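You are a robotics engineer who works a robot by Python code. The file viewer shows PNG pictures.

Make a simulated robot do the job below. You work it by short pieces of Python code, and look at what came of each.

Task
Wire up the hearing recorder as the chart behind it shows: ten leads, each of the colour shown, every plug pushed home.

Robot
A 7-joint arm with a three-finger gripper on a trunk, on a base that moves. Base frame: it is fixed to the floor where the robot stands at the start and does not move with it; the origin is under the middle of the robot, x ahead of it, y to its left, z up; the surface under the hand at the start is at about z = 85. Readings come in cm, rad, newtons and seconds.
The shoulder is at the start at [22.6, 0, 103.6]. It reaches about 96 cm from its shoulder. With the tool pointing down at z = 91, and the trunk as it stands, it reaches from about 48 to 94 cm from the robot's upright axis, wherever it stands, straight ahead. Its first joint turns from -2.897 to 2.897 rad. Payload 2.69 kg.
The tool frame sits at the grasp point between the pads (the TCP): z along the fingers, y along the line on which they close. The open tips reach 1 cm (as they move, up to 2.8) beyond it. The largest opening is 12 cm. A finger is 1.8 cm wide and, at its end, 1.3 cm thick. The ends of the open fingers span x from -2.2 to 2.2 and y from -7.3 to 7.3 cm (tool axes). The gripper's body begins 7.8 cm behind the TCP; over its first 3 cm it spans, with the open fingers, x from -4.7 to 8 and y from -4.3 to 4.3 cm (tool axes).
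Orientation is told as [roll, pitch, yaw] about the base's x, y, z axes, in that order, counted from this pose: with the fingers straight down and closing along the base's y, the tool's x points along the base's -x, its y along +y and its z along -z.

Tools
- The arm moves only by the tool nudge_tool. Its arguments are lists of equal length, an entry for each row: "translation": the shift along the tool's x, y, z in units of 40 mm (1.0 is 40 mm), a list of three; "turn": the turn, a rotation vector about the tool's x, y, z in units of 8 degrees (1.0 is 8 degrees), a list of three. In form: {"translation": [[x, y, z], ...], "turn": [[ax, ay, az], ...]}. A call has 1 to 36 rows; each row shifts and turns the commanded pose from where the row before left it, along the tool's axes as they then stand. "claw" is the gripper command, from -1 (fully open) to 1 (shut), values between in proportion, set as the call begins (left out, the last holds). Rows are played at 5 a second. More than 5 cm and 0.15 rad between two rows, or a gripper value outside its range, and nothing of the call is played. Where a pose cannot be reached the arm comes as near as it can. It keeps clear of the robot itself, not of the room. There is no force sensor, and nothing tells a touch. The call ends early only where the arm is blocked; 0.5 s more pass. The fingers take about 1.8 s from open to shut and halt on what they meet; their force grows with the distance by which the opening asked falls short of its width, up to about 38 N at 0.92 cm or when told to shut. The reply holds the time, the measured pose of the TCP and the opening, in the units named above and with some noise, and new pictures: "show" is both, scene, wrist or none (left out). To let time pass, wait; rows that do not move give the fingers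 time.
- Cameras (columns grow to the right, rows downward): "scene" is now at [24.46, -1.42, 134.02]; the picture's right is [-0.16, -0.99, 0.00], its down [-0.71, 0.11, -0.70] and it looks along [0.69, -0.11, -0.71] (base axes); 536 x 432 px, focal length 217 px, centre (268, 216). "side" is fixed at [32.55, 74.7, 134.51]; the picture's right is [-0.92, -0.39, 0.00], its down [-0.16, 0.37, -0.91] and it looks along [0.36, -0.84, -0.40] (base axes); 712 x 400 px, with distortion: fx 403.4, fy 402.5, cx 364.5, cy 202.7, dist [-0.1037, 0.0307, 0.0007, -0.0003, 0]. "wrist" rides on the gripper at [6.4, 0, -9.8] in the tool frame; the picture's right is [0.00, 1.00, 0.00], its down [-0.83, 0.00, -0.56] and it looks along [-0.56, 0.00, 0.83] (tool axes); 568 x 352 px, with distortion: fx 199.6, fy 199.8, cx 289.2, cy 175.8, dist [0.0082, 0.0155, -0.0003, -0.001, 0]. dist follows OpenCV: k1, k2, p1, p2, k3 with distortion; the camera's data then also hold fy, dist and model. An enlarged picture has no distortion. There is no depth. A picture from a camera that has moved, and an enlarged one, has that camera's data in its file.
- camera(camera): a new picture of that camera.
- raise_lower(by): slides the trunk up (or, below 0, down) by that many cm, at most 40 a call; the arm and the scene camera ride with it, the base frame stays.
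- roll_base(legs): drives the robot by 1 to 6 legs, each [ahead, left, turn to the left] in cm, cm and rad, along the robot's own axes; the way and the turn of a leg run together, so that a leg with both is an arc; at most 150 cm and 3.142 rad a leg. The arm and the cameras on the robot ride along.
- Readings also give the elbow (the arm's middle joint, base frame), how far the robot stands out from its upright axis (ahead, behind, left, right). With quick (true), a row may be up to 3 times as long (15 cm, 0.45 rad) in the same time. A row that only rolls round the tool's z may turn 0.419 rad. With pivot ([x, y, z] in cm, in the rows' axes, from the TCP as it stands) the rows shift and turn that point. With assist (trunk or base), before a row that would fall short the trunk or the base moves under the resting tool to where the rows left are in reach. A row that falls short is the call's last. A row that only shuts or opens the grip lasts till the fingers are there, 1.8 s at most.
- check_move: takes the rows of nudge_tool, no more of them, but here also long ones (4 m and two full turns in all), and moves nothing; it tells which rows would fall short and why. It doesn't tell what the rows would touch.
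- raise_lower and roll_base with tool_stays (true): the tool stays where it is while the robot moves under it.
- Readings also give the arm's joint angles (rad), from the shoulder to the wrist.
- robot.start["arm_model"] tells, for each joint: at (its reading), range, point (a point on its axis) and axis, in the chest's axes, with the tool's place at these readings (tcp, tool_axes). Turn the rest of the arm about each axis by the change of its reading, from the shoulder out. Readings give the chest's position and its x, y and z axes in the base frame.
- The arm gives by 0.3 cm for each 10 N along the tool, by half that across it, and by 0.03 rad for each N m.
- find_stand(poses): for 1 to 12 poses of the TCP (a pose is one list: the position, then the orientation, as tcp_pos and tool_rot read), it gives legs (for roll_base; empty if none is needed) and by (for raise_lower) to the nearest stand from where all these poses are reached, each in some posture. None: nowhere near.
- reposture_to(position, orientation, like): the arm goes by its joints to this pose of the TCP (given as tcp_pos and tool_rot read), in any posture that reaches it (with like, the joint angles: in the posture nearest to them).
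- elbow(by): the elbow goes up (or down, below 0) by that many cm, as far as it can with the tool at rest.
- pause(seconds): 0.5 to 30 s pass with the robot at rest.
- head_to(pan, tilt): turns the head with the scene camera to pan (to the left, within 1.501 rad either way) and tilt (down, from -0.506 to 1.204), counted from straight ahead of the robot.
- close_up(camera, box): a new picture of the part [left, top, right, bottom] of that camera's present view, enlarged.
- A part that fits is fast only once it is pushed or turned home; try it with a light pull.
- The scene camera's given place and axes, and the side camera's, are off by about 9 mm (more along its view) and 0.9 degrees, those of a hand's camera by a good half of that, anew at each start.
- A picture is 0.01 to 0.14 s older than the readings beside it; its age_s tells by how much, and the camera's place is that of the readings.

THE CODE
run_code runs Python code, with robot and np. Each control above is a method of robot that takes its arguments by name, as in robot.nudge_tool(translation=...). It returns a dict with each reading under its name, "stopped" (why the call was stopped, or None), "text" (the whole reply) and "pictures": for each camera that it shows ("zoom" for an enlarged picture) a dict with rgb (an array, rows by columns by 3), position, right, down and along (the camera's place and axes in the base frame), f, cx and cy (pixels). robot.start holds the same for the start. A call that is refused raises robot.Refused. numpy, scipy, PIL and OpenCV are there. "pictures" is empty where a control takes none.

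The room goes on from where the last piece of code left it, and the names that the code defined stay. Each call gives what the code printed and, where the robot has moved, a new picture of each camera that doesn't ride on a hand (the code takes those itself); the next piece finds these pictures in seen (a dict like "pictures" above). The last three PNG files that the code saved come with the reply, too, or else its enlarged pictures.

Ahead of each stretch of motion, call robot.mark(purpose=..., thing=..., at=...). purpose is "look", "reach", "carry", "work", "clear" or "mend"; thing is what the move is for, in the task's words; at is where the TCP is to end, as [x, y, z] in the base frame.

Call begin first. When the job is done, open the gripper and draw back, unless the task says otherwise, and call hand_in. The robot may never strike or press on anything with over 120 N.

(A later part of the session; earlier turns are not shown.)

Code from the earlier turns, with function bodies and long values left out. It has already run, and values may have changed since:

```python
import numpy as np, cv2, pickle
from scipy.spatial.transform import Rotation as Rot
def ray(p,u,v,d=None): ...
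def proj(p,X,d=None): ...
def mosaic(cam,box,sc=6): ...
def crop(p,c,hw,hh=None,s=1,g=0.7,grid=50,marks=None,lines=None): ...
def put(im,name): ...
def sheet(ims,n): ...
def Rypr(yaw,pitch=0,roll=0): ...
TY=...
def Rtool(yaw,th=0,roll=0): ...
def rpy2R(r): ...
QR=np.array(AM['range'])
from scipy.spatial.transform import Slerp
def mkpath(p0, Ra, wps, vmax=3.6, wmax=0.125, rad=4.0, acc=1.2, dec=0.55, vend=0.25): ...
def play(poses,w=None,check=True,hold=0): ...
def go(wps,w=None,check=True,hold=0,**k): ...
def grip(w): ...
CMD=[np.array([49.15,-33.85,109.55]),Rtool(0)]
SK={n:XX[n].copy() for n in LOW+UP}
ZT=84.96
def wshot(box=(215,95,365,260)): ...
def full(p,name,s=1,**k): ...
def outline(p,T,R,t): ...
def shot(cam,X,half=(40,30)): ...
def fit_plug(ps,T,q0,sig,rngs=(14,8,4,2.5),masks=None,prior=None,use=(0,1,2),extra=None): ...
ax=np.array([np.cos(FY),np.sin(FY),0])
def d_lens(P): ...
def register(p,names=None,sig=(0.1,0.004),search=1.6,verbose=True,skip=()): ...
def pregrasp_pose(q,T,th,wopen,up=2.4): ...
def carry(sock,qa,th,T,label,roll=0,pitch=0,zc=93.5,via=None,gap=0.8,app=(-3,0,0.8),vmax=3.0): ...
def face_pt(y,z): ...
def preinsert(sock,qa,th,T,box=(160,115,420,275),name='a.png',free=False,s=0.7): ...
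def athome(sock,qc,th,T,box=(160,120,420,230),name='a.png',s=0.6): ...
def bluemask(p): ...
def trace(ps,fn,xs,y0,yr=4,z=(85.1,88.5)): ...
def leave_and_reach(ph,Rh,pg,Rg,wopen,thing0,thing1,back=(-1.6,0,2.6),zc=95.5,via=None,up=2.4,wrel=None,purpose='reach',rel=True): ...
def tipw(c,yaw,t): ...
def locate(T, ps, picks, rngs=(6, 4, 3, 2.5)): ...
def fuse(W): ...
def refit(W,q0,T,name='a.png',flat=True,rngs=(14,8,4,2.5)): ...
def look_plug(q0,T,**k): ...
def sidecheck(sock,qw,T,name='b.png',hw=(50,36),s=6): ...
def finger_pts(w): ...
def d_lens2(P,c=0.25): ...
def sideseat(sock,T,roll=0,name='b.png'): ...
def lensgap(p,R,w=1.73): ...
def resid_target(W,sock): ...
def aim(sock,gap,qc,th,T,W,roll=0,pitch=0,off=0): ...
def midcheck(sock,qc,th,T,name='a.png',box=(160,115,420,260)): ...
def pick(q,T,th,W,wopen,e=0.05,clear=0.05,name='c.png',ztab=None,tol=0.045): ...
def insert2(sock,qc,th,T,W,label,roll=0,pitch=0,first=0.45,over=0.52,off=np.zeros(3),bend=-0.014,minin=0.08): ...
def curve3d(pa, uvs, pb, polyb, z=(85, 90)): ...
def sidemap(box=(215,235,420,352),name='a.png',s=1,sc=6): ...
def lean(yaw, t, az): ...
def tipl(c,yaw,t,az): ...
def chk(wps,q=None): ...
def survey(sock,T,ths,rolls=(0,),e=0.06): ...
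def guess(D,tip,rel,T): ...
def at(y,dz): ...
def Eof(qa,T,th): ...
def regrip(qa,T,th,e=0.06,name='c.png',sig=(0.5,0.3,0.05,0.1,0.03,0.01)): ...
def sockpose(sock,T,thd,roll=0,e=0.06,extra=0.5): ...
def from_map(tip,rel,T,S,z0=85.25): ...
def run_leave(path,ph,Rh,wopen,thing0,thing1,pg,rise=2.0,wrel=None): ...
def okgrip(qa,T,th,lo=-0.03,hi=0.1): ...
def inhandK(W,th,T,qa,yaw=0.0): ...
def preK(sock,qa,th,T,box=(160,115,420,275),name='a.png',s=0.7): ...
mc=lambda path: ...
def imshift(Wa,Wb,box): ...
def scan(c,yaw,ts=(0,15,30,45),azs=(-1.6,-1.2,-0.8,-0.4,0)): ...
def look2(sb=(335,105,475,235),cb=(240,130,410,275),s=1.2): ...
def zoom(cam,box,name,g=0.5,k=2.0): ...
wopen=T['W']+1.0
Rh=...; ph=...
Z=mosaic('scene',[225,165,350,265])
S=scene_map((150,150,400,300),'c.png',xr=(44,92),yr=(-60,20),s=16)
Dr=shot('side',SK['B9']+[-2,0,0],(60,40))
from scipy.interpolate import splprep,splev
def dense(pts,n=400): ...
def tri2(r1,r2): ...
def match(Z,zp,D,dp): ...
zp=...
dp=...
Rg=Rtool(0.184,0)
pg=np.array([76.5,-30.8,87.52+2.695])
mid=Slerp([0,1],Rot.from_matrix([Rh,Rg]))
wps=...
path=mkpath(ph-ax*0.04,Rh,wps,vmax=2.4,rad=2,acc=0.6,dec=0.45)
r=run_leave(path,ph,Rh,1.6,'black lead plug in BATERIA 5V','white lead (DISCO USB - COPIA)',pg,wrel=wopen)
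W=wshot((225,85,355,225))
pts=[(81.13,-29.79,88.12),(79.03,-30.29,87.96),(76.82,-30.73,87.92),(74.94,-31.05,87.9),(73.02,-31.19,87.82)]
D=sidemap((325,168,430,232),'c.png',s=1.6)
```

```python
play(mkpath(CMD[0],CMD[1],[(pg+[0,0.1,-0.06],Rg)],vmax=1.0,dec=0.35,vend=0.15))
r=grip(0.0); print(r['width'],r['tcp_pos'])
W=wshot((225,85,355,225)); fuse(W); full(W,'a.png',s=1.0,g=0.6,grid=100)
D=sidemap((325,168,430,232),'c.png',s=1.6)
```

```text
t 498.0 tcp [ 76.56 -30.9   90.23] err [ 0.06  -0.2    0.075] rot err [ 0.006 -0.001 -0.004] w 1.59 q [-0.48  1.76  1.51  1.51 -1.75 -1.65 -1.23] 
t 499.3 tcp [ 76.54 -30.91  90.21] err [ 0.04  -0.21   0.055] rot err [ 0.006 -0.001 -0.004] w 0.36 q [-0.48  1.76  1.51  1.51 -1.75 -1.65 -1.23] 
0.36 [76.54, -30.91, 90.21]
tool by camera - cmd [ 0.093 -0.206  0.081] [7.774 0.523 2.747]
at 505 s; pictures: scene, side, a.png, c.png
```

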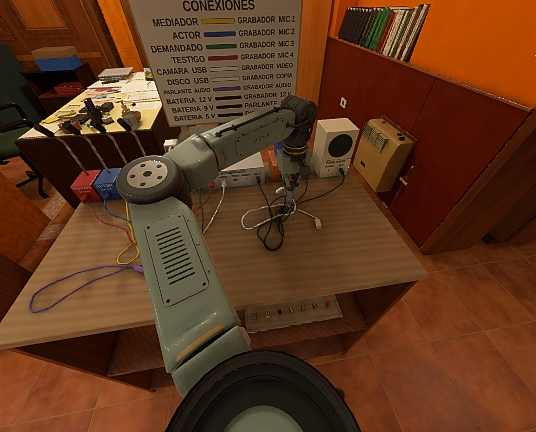

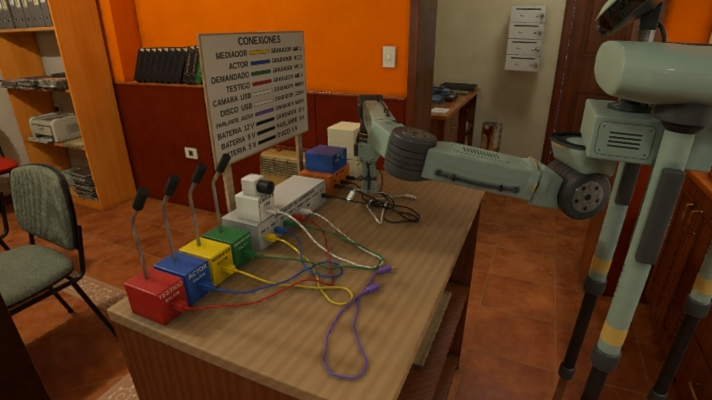

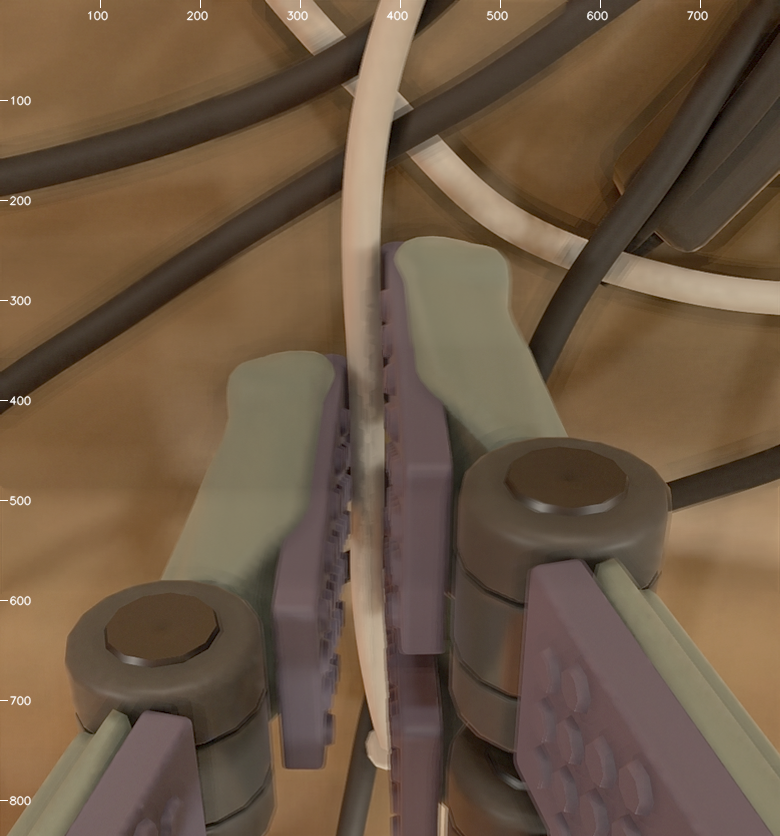

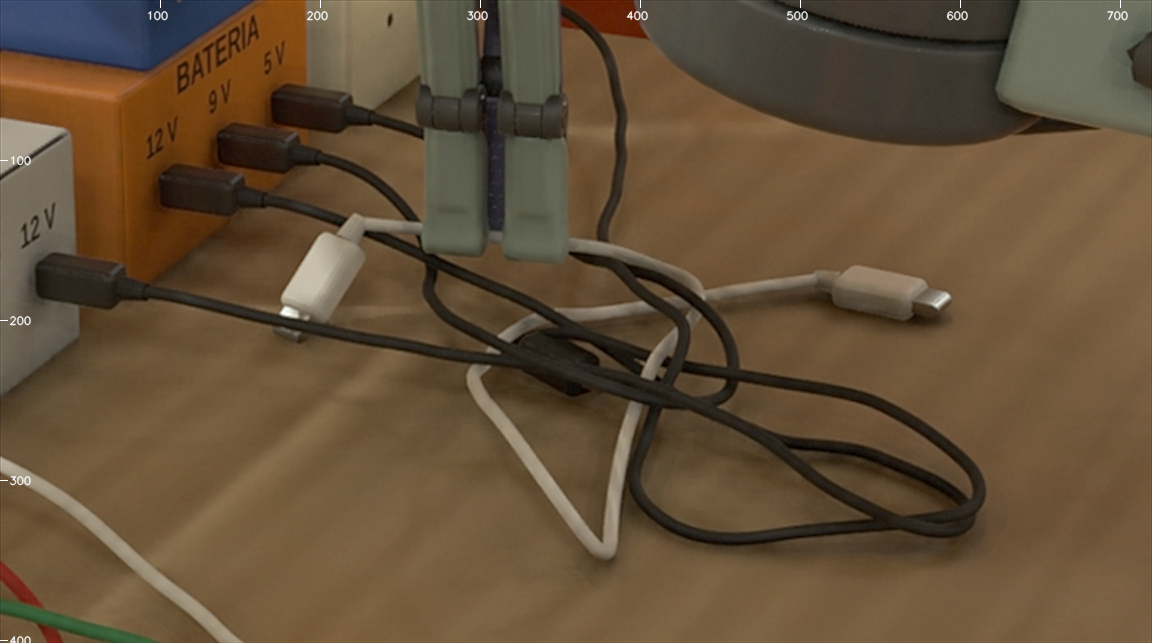

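```python
u=np.array([np.cos(0.96),np.sin(0.96),0]); R1=Rtool(0.96,0)
tipxy=np.array([79.3,-12.4,0]); pA=tipxy-4.2*u; pA[2]=93.9
wps=[(np.array([75.8,-30.0,95.6]),Rtool(0.25,0)),(np.array([76.2,-22.5,96.3]),Rtool(0.7,0)),(np.array([*pA[:2],95.2]),Rtool(0.94,0)),(pA,R1)]
chk(wps)
robot.mark(purpose='carry',thing='white lead (DISCO USB - COPIA), lay its plug flat',at=[74.2,-19.8,88.9])
r=go(wps,vmax=1.8,wmax=0.1,rad=2.5,acc=0.5,dec=0.4); print(r['width'])
D=sidemap((300,160,430,245),'b.png',s=1.6)
W=wshot((180,60,400,260)); fuse(W); full(W,'a.png',s=0.7,g=0.6,grid=100)
```

```text
[ 75.8 -30.   95.6] [-0.5   1.85  1.46  1.5  -1.84 -1.69 -1.28] 0.0 0.31
[ 76.2 -22.5  96.3] [-0.66  1.86  1.44  1.54 -1.86 -1.7  -1.62] 0.0 0.31
[ 76.9 -15.8  95.2] [-0.79  1.85  1.46  1.55 -1.84 -1.68 -1.74] 0.0 0.32
[ 76.9 -15.8  93.9] [-0.79  1.83  1.47  1.57 -1.83 -1.67 -1.76] 0.0 0.33
t 509.4 tcp [ 76.94 -16.13  93.93] err [ 0.049 -0.289  0.03 ] rot err [0.006 0.002 0.   ] w 0.28 q [-0.78  1.83  1.47  1.56 -1.83 -1.68 -1.76] 
0.28
tool by camera - cmd [ 0.116 -0.342  0.034] [5.795 1.697 4.986]
at 520 s; pictures: scene, side, b.png, a.png
```

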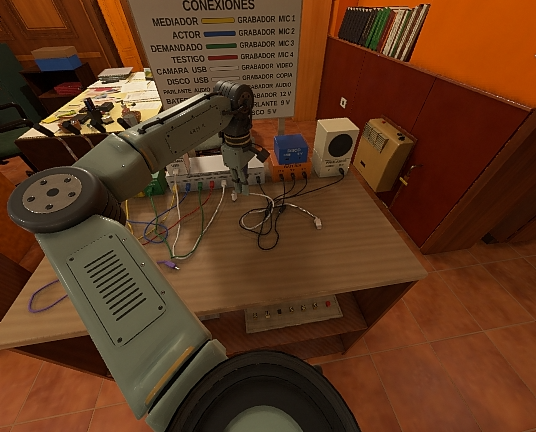

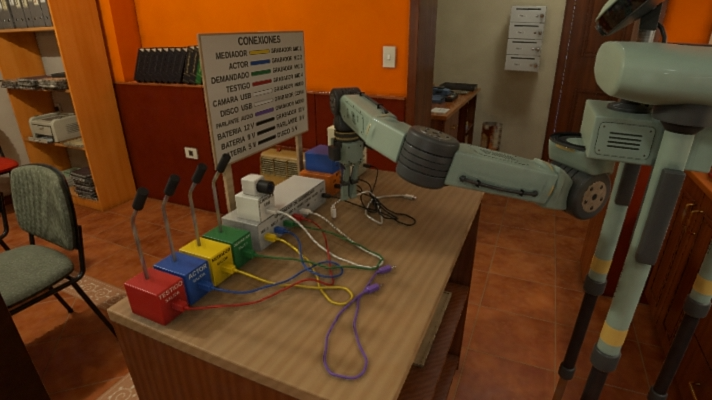

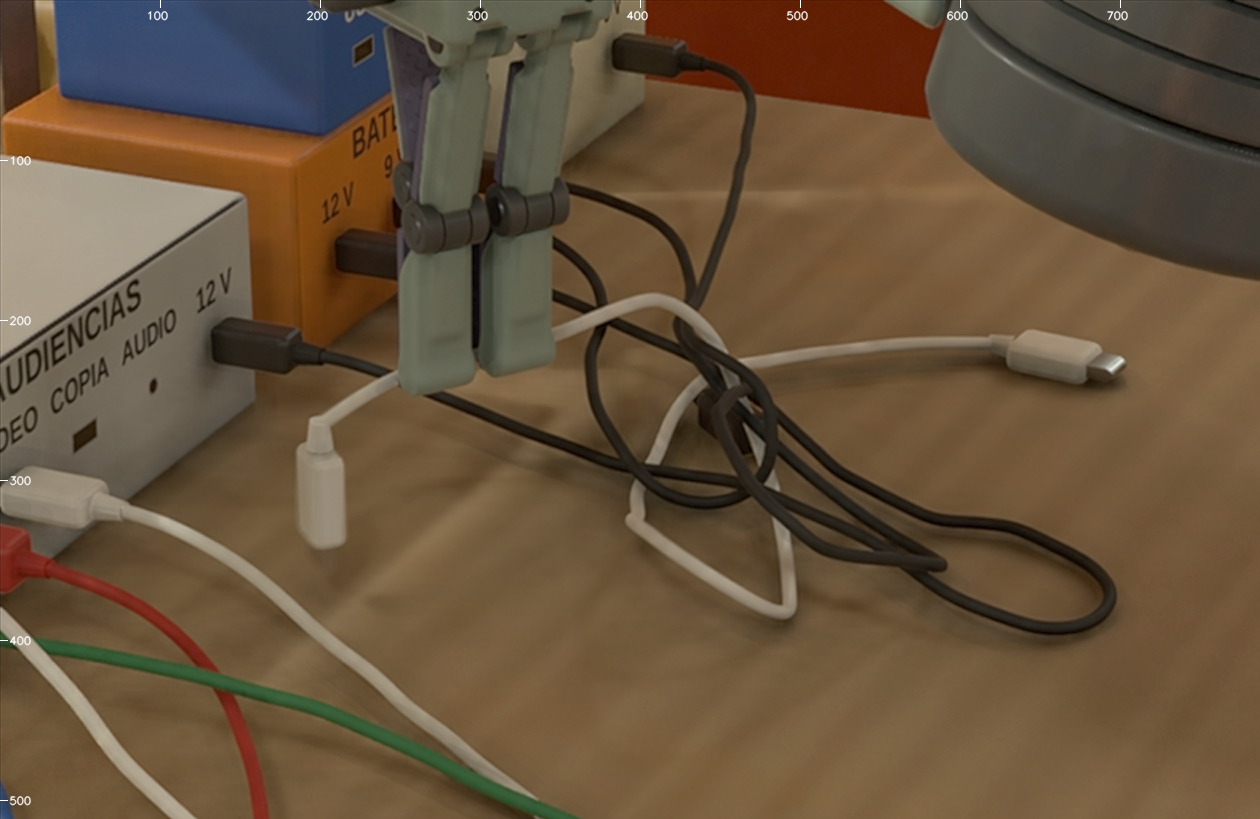

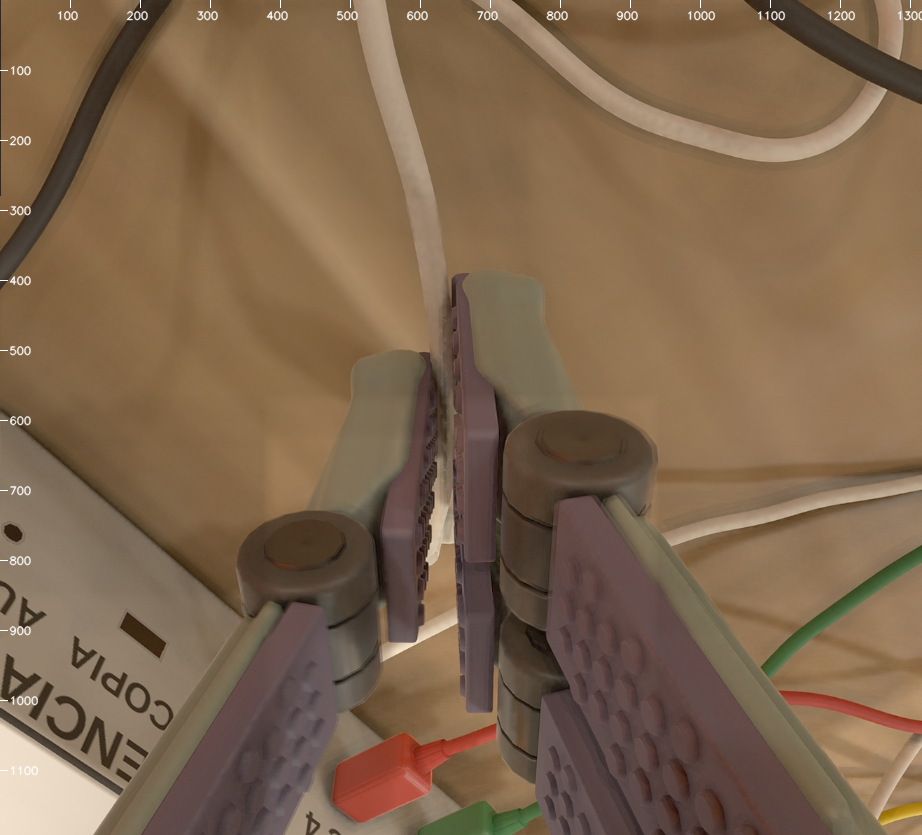

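```python
Z=mosaic('scene',[205,165,330,255]); Z['d']=S['d'].copy(); full(Z,'a.png',s=1.8,grid=100,g=0.6)
a=shot('scene',np.array([79.5,-12.5,88.5]),(18,14)); b=shot('side',np.array([79.5,-12.5,88.5]),(18,14))
X=np.array([79.5,-12.5,88.5])
put(sheet([crop(a,proj(a,X,a['d']),70,70,s=4,g=0.8,grid=50),crop(b,proj(b,X,b['d']),70,70,s=4,g=0.8,grid=50)],2),'b.png')
print(proj(a,X,a['d']),proj(b,X,b['d']),a['f'],b['f'])
```

```text
[267.687 215.818] [362.266 200.862] 1300.1999999999998 2420.3999999999996
at 530 s; pictures: a.png, b.png
```

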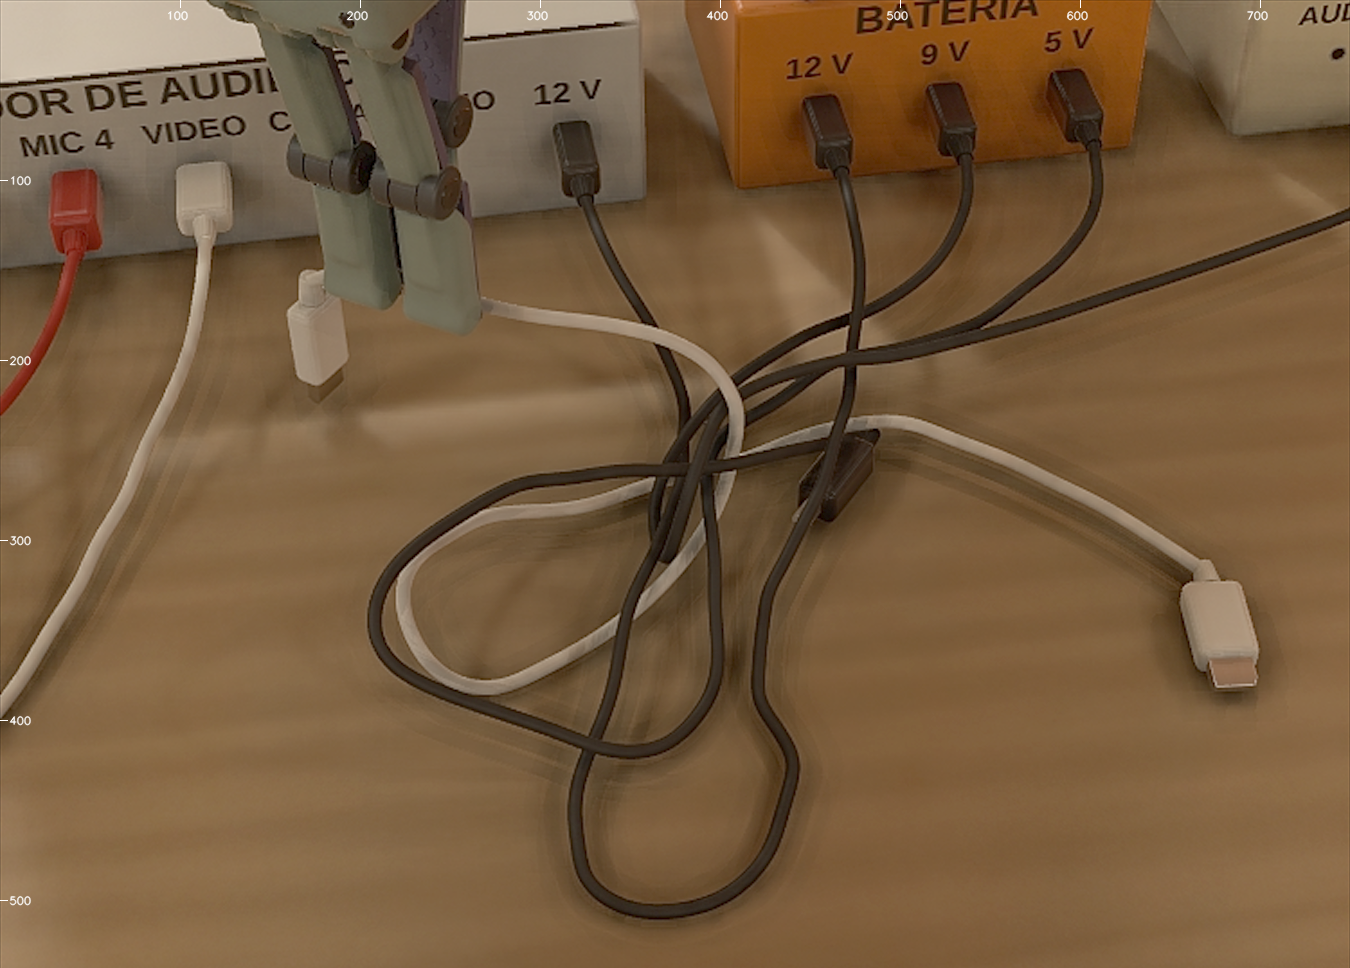

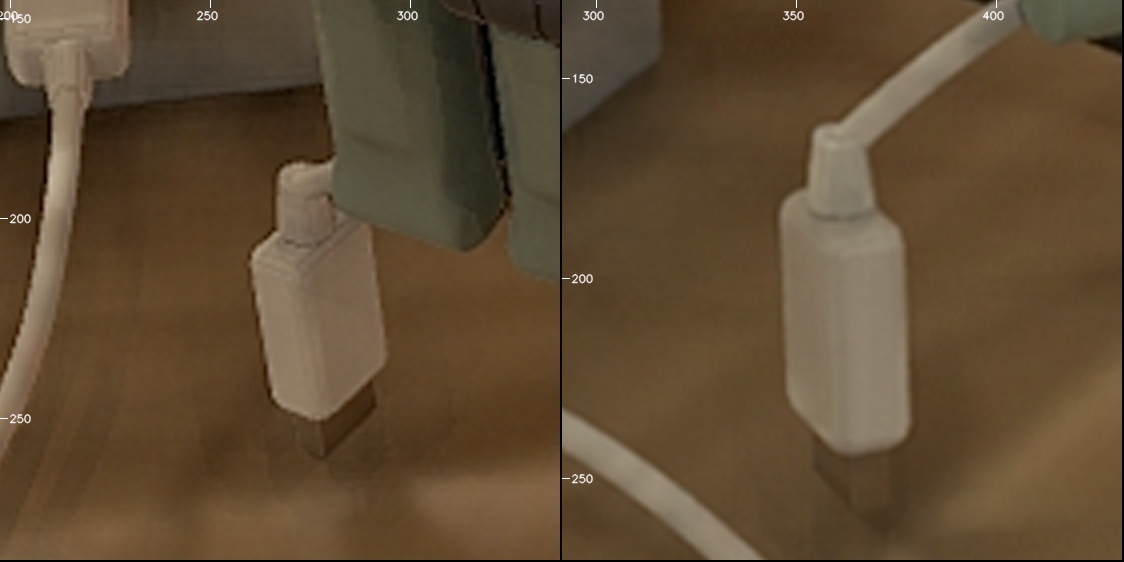

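```python
top=tri2(ray(a,274,189,a['d']),ray(b,358,163,b['d'])); tip=tri2(ray(a,282,252,a['d']),ray(b,365,253,b['d'])); print(top,tip)
dz=tip[0][2]-ZT; p0=CMD[0].copy(); u2=np.array([np.cos(0.92),np.sin(0.92),0])
wps=[(p0-[0,0,dz+0.15],R1)]
for ph_,ex in [(30,0.3),(55,0.35),(75,0.1)]:
    f=np.radians(ph_); wps.append((p0-[0,0,dz+ex]-4.4*np.sin(f)*u2-[0,0,4.4*(1-np.cos(f))],R1))
pe=p0-4.9*u2; pe[2]=88.7; wps.append((pe,R1))
for w in wps: print(w[0])
r=go(wps,vmax=0.9,rad=1.0,acc=0.4,dec=0.3); print(r['width'])
D=sidemap((300,160,430,245),'b.png',s=1.6)
Z=mosaic('scene',[205,165,330,255]); Z['d']=S['d'].copy(); full(Z,'a.png',s=1.6,grid=100,g=0.6)
```

```text
(array([ 79.912, -13.041,  90.011]), np.float64(0.12171172059024823)) (array([ 79.684, -12.935,  85.669]), np.float64(0.01990649017989182))
[ 76.891 -15.841  93.041]
[ 75.558 -17.591  92.301]
[ 74.708 -18.708  90.965]
[ 74.316 -19.222  89.83 ]
[ 73.923 -19.739  88.7  ]
t 536.8 tcp [ 73.9  -19.78  88.8 ] err [-0.023 -0.041  0.1  ] rot err [0.006 0.002 0.   ] w 0.28 q [-0.78  1.78  1.53  1.72 -1.78 -1.58 -1.91] 
0.28
at 537 s; pictures: scene, side, b.png, a.png
```

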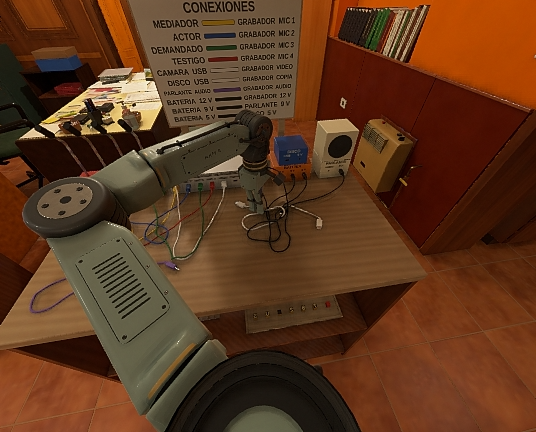

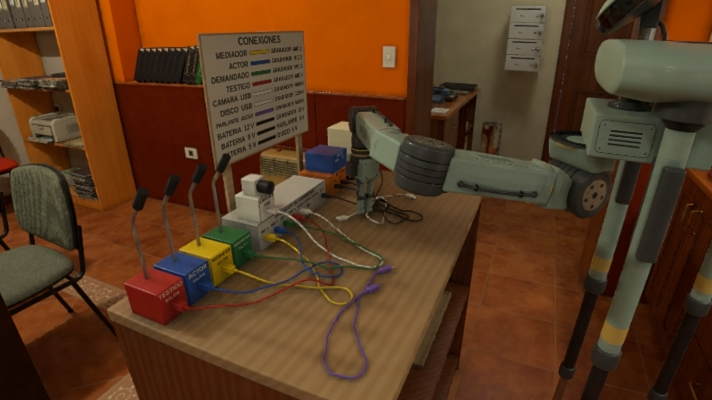

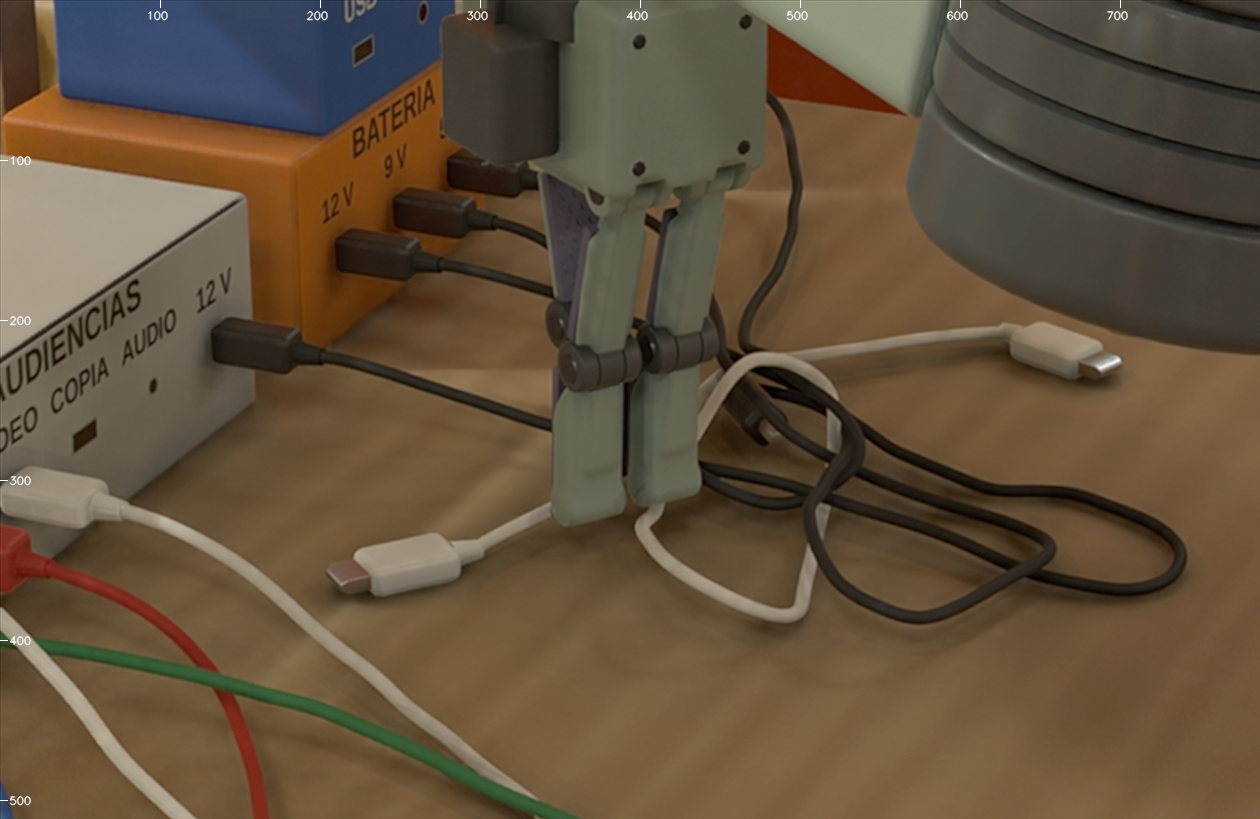

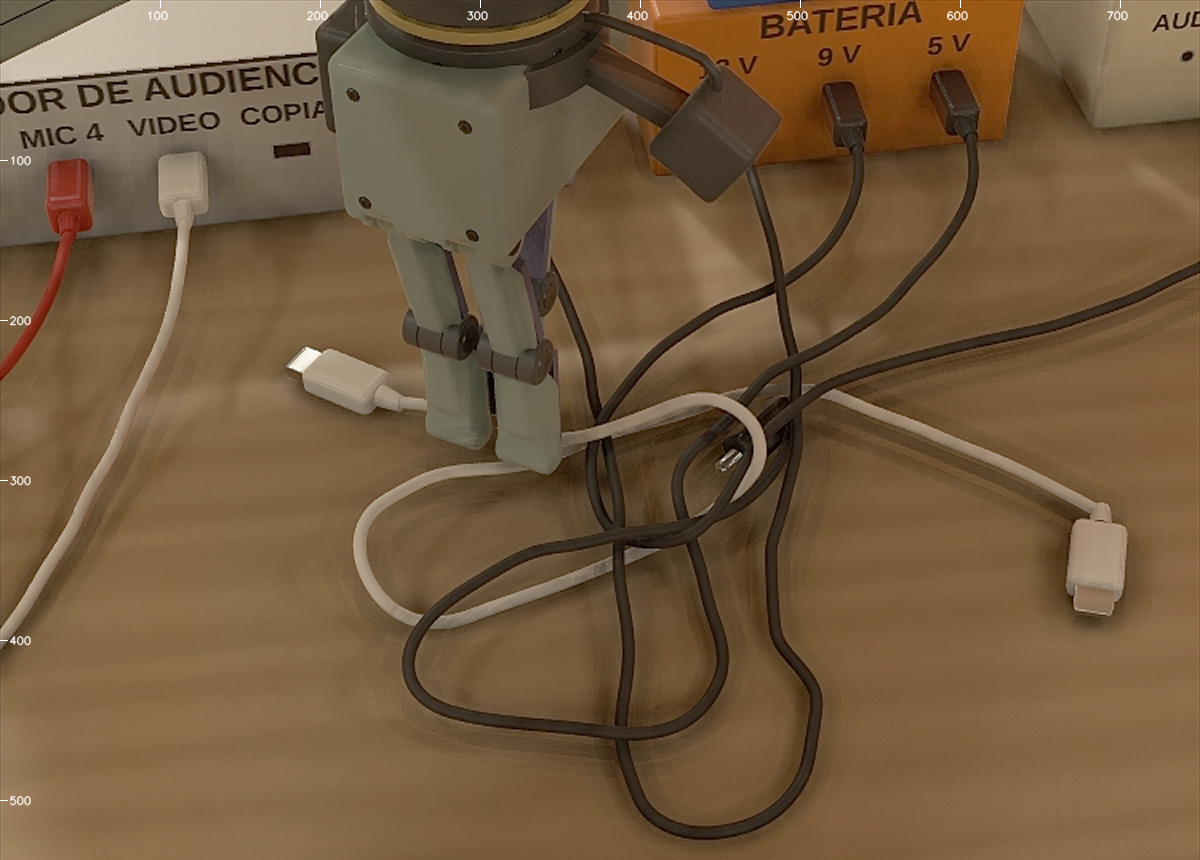

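```python
T=TY['W']; survey('COP',T,[6],e=0.07)
q0=guess(Z,(295/1.6,360/1.6),(402/1.6,403/1.6),T)
q0,inf=fit_plug([Z,D],T,q0*[1,1,0,1,0,0]+[0,0,ZT+T['H']/2,0,0,0],(1,1,0.02,0.3,0.01,0.01),rngs=(6,4,2.5)); print(q0,inf)
th=np.radians(6); wopen=T['W']+1.0
pg,Rg=pregrasp_pose(q0,T,th,wopen); print(pg)
p0,R0=CMD[0].copy(),CMD[1].copy(); mid=Slerp([0,1],Rot.from_matrix([R0,Rg]))
wps=[(p0+[0.3,0.4,2.6],mid(0.15).as_matrix()),(pg+[0,0,2.9]-0.25*(pg-p0)*[1,1,0],mid(0.8).as_matrix()),(pg+[0,0,2.4],Rg)]
path=mkpath(p0,R0,wps,vmax=1.6,rad=1.5,acc=0.5,dec=0.4)
r=run_leave(path,p0+ax*0.04,R0,wopen,'white lead cord','white lead plug (to COPIA)',pg,rise=1.5,wrel=1.6)
D=sidemap((300,160,430,245),'b.png',s=1.4)
W,q=look_plug(q0,T)
```

```text
COP 6 0 [ 2.54  0.   -2.52] [ 85.6 -13.7  90.6] {}
len 4.464569434659295 model 4.403436011148703
[ 79.081 -13.591  85.466   0.885  -0.001  -0.   ] (140, 0.08)
[ 77.475 -15.554  87.993]
t 538.5 tcp [ 74.19 -19.59  90.41] err [ 0.062 -0.121  0.151] rot err [ 0.001 -0.012  0.957] w 1.55 q [-0.78  1.8   1.51  1.71 -1.79 -1.6  -1.9 ] 
t 539.9 tcp [ 77.53 -15.47  90.58] err [0.055 0.084 0.187] rot err [-0.064 -0.076  0.959] w 2.68 q [-0.79  1.82  1.54  1.63 -1.72 -1.6  -1.74] 
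tool by camera - cmd [0.027 0.005 0.15 ] [1.191 0.976 9.206]
plug [ 78.944 -13.992  85.467   0.82    0.      0.   ] moved [-0.137 -0.402 -0.    -0.065  0.     0.   ] (36, 0.25) low 84.96
at 540 s; pictures: scene, side, b.png, a.png
```

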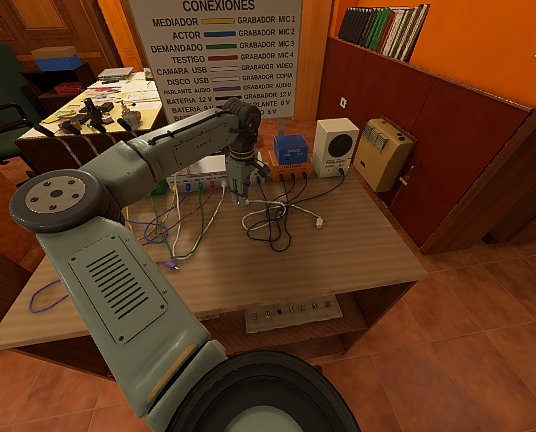

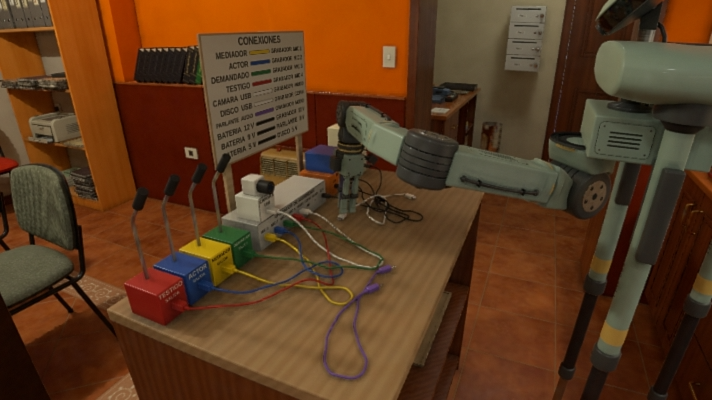

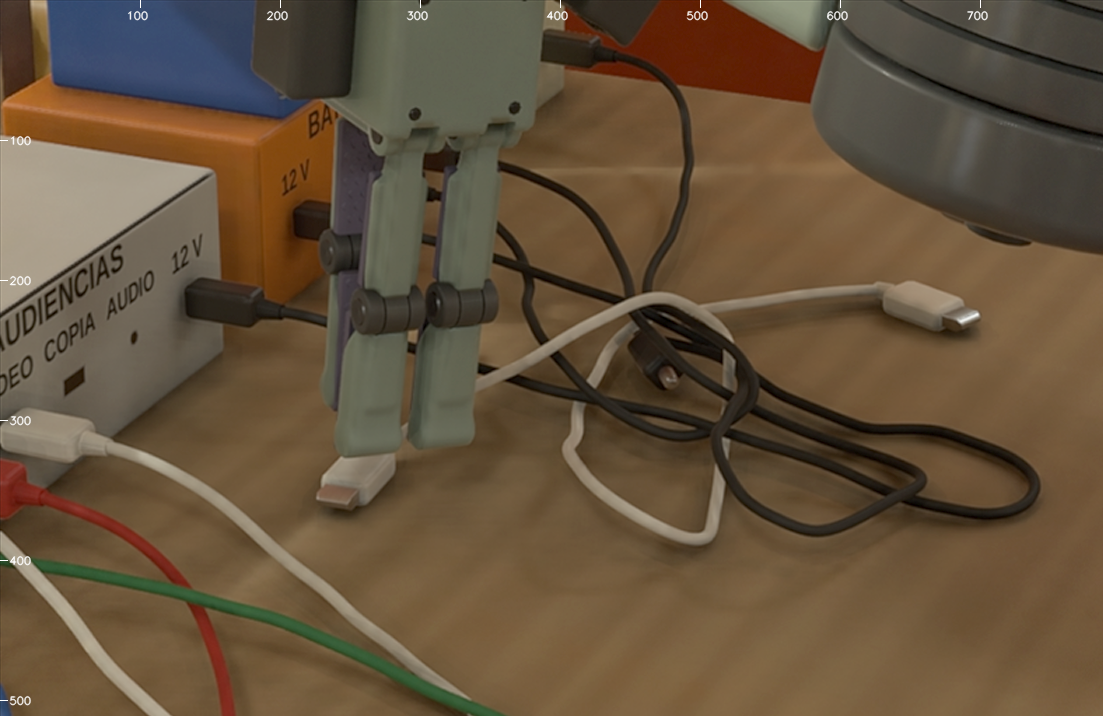

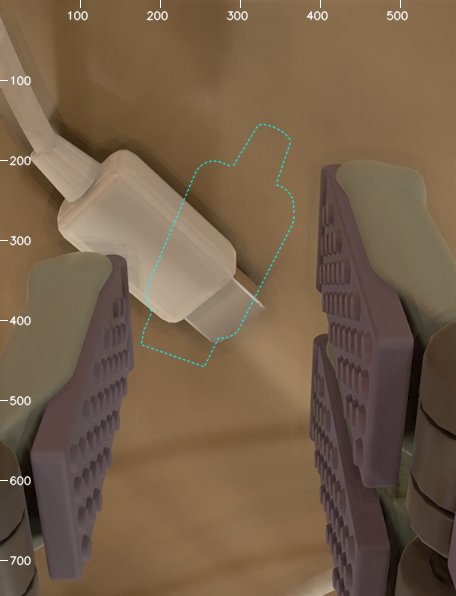

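```python
R0=np.diag([-1.,1,-1])
print(Rtool(0,0), rpy2R([0,0,0]))
import types,dis
used={}
def gl(code):
    s={i.argval for i in dis.get_instructions(code) if i.opname=='LOAD_GLOBAL'}
    for c in code.co_consts:
        if isinstance(c,types.CodeType): s|=gl(c)
    return s
for k_,v_ in list(globals().items()):
    if isinstance(v_,types.FunctionType) and v_.__globals__ is globals():
        for nm in gl(v_.__code__):
            if nm in globals() and not callable(globals()[nm]) and not isinstance(globals()[nm],types.ModuleType): used.setdefault(nm,[]).append(k_)
print({k:v[:3] for k,v in used.items()})
W=wshot((225,70,345,205)); fuse(W); full(W,'a.png',s=1.0,g=0.6,grid=100)
Z=mosaic('scene',[205,165,330,255]); Z['d']=S['d'].copy(); full(Z,'b.png',s=1.6,grid=100,g=0.6)
```

```text
[[-1.  0.  0.]
 [ 0.  1.  0.]
 [ 0.  0. -1.]] [[-1.  0.  0.]
 [ 0.  1.  0.]
 [ 0.  0. -1.]]
{'robot': ['zoom', 'mosaic', 'play'], 'SZ': ['mosaic'], 'PL': ['s2m', 'show', 'views'], 'LOW': ['ba0', 'ba'], 'names': ['ba0'], 'ALL': ['ba0'], 'ANG': ['ring', 'sk_outline', 'register'], 'SPH': ['parts'], 'PP': ['show', 'fit_type', 'fit_type2'], 'M0': ['show', 'fit_type'], 'TY': ['show', 'fit_type', 'fit_type2'], 'DC': ['show', 'fit_type', 'T2'], 'k': ['T2'], 'MD0': ['T2'], 'MS0': ['T2'], 'R0': ['Rtool', 'rpy2R', 'R2rpy'], 'JP': ['fk'], 'AM': ['fk'], 'Q0': ['fk'], 'JA': ['fk'], 'QR': ['ik', 'margin', 'fam'], 'rng': ['fam'], 'CMD': ['note', 'play', 'go'], 'LOG': ['note'], 'ST': ['note', 'wshot', 'fuse'], 'SK': ['find_sockets', 'ba', 'tool_for'], 'RC': ['wrist_pose', 'pvw', 'wshot'], 'LIP': ['lip_res'], 'XX': ['ba'], 'GG': ['ba', 'face_pt'], 'UP': ['ba'], 'VW': ['ba'], 'PINW': ['getE'], 'VIS': ['fit_type2'], 'ax': ['tool_for', 'release', 'insert'], 'FY': ['tool_for', 'seated'], 'DONE': ['register', 'athome'],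 'ZT': ['table_grasp', 'pregrasp_pose', 'locate'], 'LENS': ['d_lens', 'd_lens2'], 'BODY': ['clearance'], 'FS': ['face_img', 'text_matches'], 'MS1': ['text_matches'], 'FACES': ['text_matches'], 'CH': ['chk', 'scan'], 'QA': ['chk', 'scan'], 'piv': ['at'], 'y0': ['at']}
tool by camera - cmd [0.027 0.005 0.15 ] [1.191 0.976 9.206]
at 540 s; pictures: a.png, b.png
```

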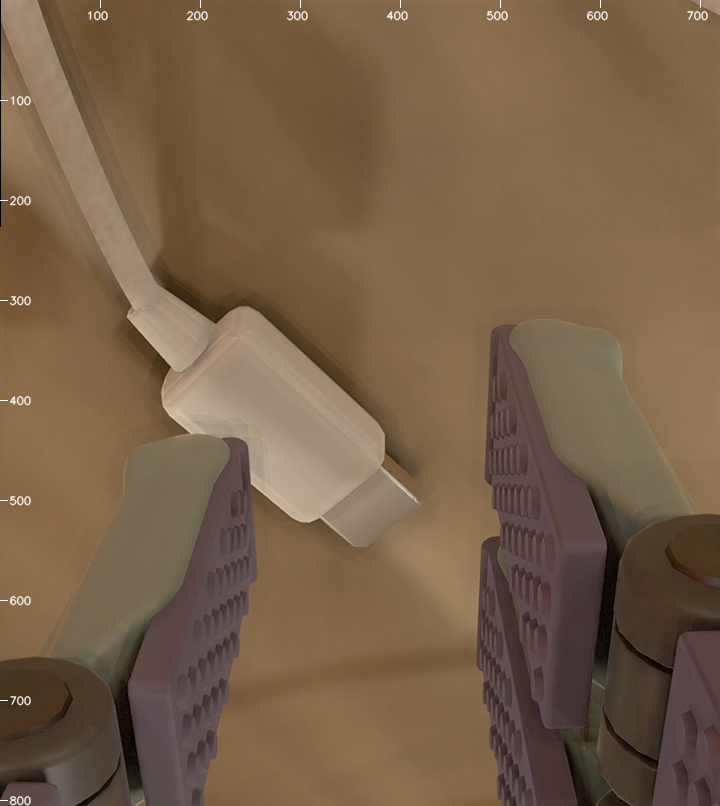

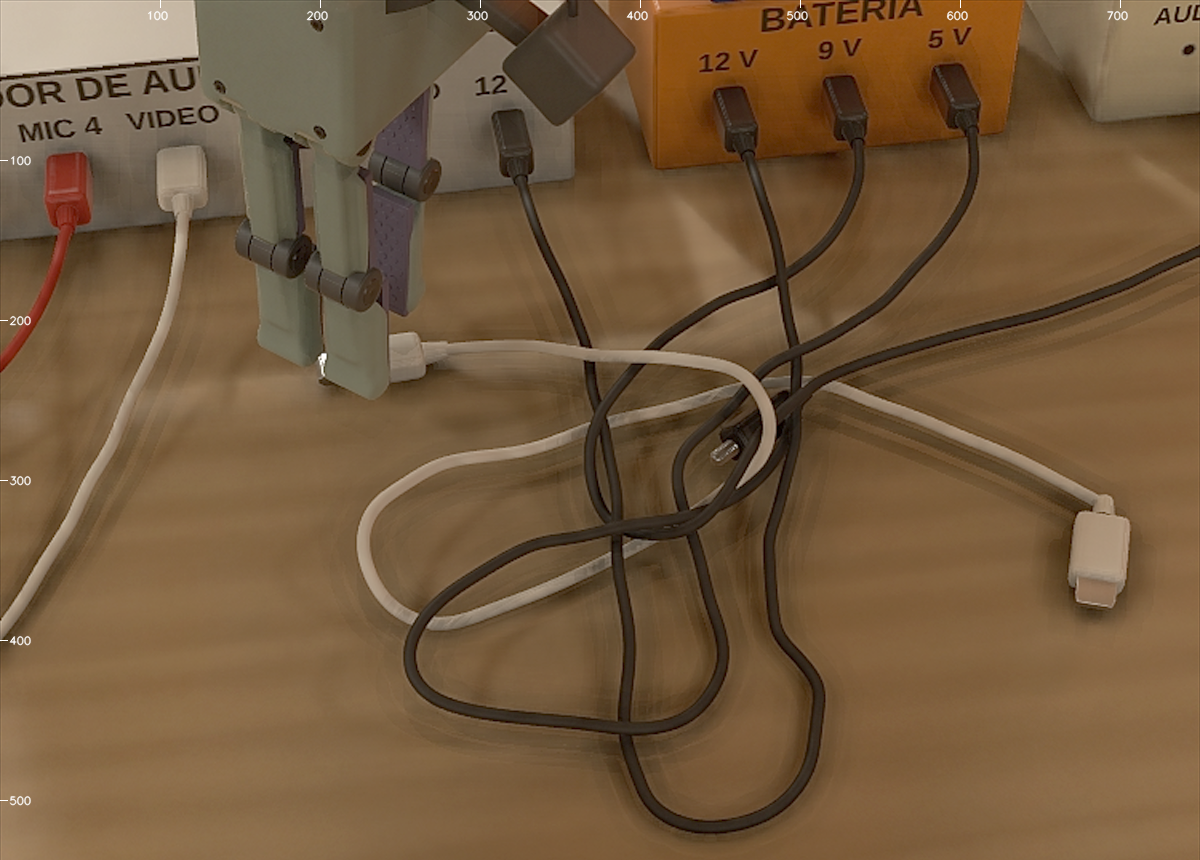

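```python
q0=guess(W,(392,522),(143,300),T); print(q0)
q=refit(W,q0,T,flat=False)
qd_,inf=fit_plug([W,D,Z],T,q,(1,1,0.3,0.3,0.1,0.1),rngs=(6,4,2.5)); print(qd_,inf)
pg,Rg=pregrasp_pose(q,T,th,wopen); chk([(pg+[0,0,2],Rg),(pg,Rg)]); print(QR)
```

```text
len 4.524691033809731 model 4.403436011148703
[ 78.623 -14.528  85.468   1.631   0.      0.   ]
plug [ 78.637 -14.575  85.449   1.631   0.002   0.005] moved [ 0.014 -0.047 -0.019  0.     0.002  0.005] (290, 0.26) low 84.941
[ 78.65  -14.574  85.416   1.625   0.021   0.019] (385, 0.19)
[ 78.8 -17.1  90. ] [-0.68  1.83  1.6   1.51 -1.77 -1.64 -2.45] 0.0 0.33
[ 78.8 -17.1  88. ] [-0.68  1.81  1.62  1.52 -1.74 -1.61 -2.46] 0.0 0.36
[[-2.862  2.862]
 [-1.152  2.164]
 [-2.566  2.566]
 [ 0.035  2.566]
 [-2.862  2.862]
 [-2.007  2.007]
 [-3.002  3.002]]
at 540 s; pictures: a.png
```

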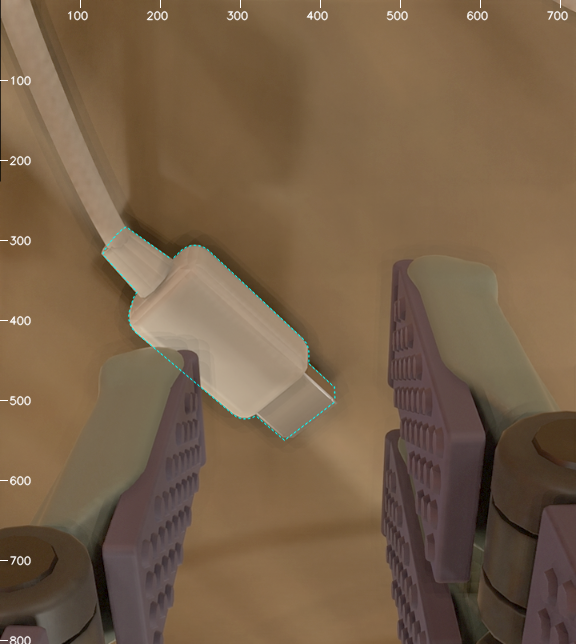

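```python
robot.mark(purpose='reach',thing='white lead plug (to COPIA)',at=pg.tolist())
go([(pg+[0,0,1.7],Rg)],vmax=1.5,wmax=0.12,acc=0.5,dec=0.4)
W,q=look_plug(q,T)
qa=pick(q,T,th,W,wopen,e=0.07); okgrip(qa,T,th,hi=0.13)
```

```text
t 542.1 tcp [ 78.9  -17.23  89.77] err [ 0.111 -0.133  0.084] rot err [0.003 0.002 0.003] w 2.68 q [-0.68  1.83  1.6   1.5  -1.76 -1.64 -2.45] 
tool by camera - cmd [ 0.204 -0.087  0.168] [3.929 0.81  6.16 ]
plug [ 78.679 -14.592  85.46    1.639  -0.     -0.   ] moved [ 0.043 -0.016 -0.007  0.007 -0.    -0.   ] (289, 0.17) low 84.953
depth 0.17
t 543.0 tcp [ 78.75 -17.23  88.07] err [-0.007 -0.166  0.142] rot err [ 0.002  0.005 -0.004] w 2.68 q [-0.68  1.82  1.63  1.52 -1.76 -1.61 -2.46] 
tool by camera - cmd [ 0.002 -0.072  0.024] [3.43  2.18  0.409]
open: vs plan [-0.044 -0.069 -0.046 -0.002 -0.001 -0.001] (264, 0.35) e 0.026
t 543.9 tcp [ 78.75 -17.23  88.07] err [-0.007 -0.166  0.142] rot err [ 0.002  0.005 -0.004] w 1.72 q [-0.68  1.82  1.63  1.52 -1.76 -1.61 -2.46] 
tool by camera - cmd [ 0.001 -0.06   0.026] [3.613 2.074 0.586]
in hand [ 2.573 -0.016 -2.596  0.    -0.002 -0.001] vs plan [ 0.03  -0.016 -0.052  0.    -0.002 -0.001] (258, 0.18) e 0.1
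grip ok True
at 544 s; pictures: scene, side, a.png, c.png
```

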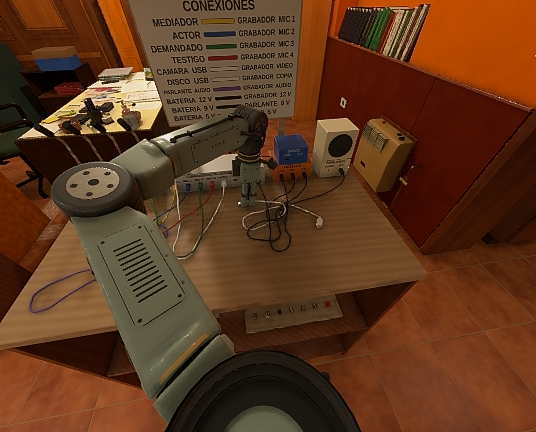

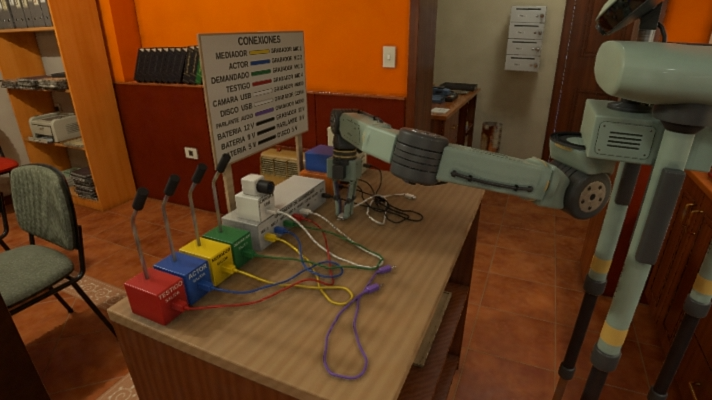

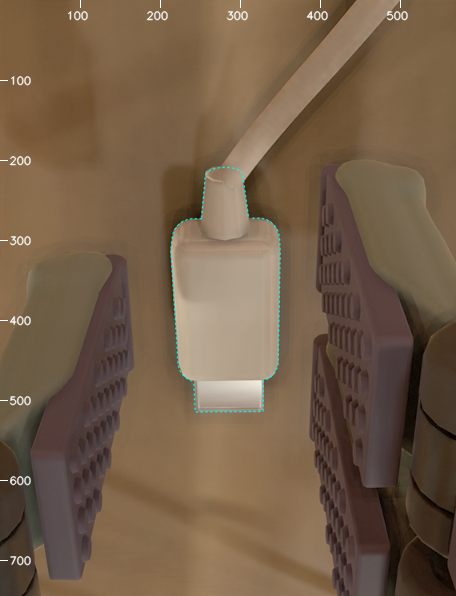

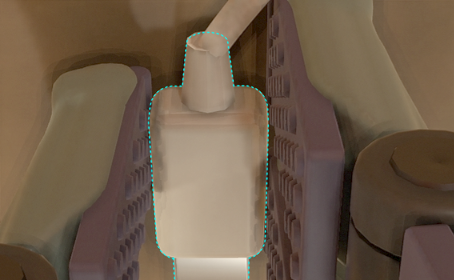

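```python
r=carry('COP',qa,th,T,'white lead plug to GRABADOR COPIA',app=(-2.5,-0.3,0.6))
W,qc,qw=preinsert('COP',qa,th,T); _=sidecheck('COP',qw,T)
c_=proj(W,qw[:3],W['d']); put(crop(W,c_-[0,60],130,190,s=2.2,g=0.5,grid=0,lines=outline(W,T,Rypr(*qw[3:]),qw[:3]),marks=[proj(W,SK['COP'],W['d'])]),'c.png')
```

```text
t 548.6 tcp [ 84.15 -13.86  90.81] err [ 0.106 -0.185  0.095] rot err [ 0.002  0.003 -0.001] w 1.72 q [-0.72  1.75  1.51  1.38 -1.67 -1.58 -0.68] 
tool by camera - cmd [ 0.088 -0.052  0.172] [ 4.281 -0.806  3.896]
reg ['COP'] [0.33] labels 41 med 0.24 y -21.9 -4.5 [-0.054 -0.142  0.046] [-3.996 -0.879  0.05 ]
in hand [ 2.577 -0.014 -2.601  0.    -0.002 -0.   ] shift [ 0.004  0.002 -0.005  0.    -0.001  0.   ] (308, 0.18) e 0.104
tool-cmd [ 0.043 -0.116  0.076] [ 3.641 -4.802  3.287]
tip-socket [-0.74  -0.095  0.087] ypr [ 0.006 -0.006  0.004]
no sockets []
at 549 s; pictures: scene, side, a.png, b.png, c.png
```

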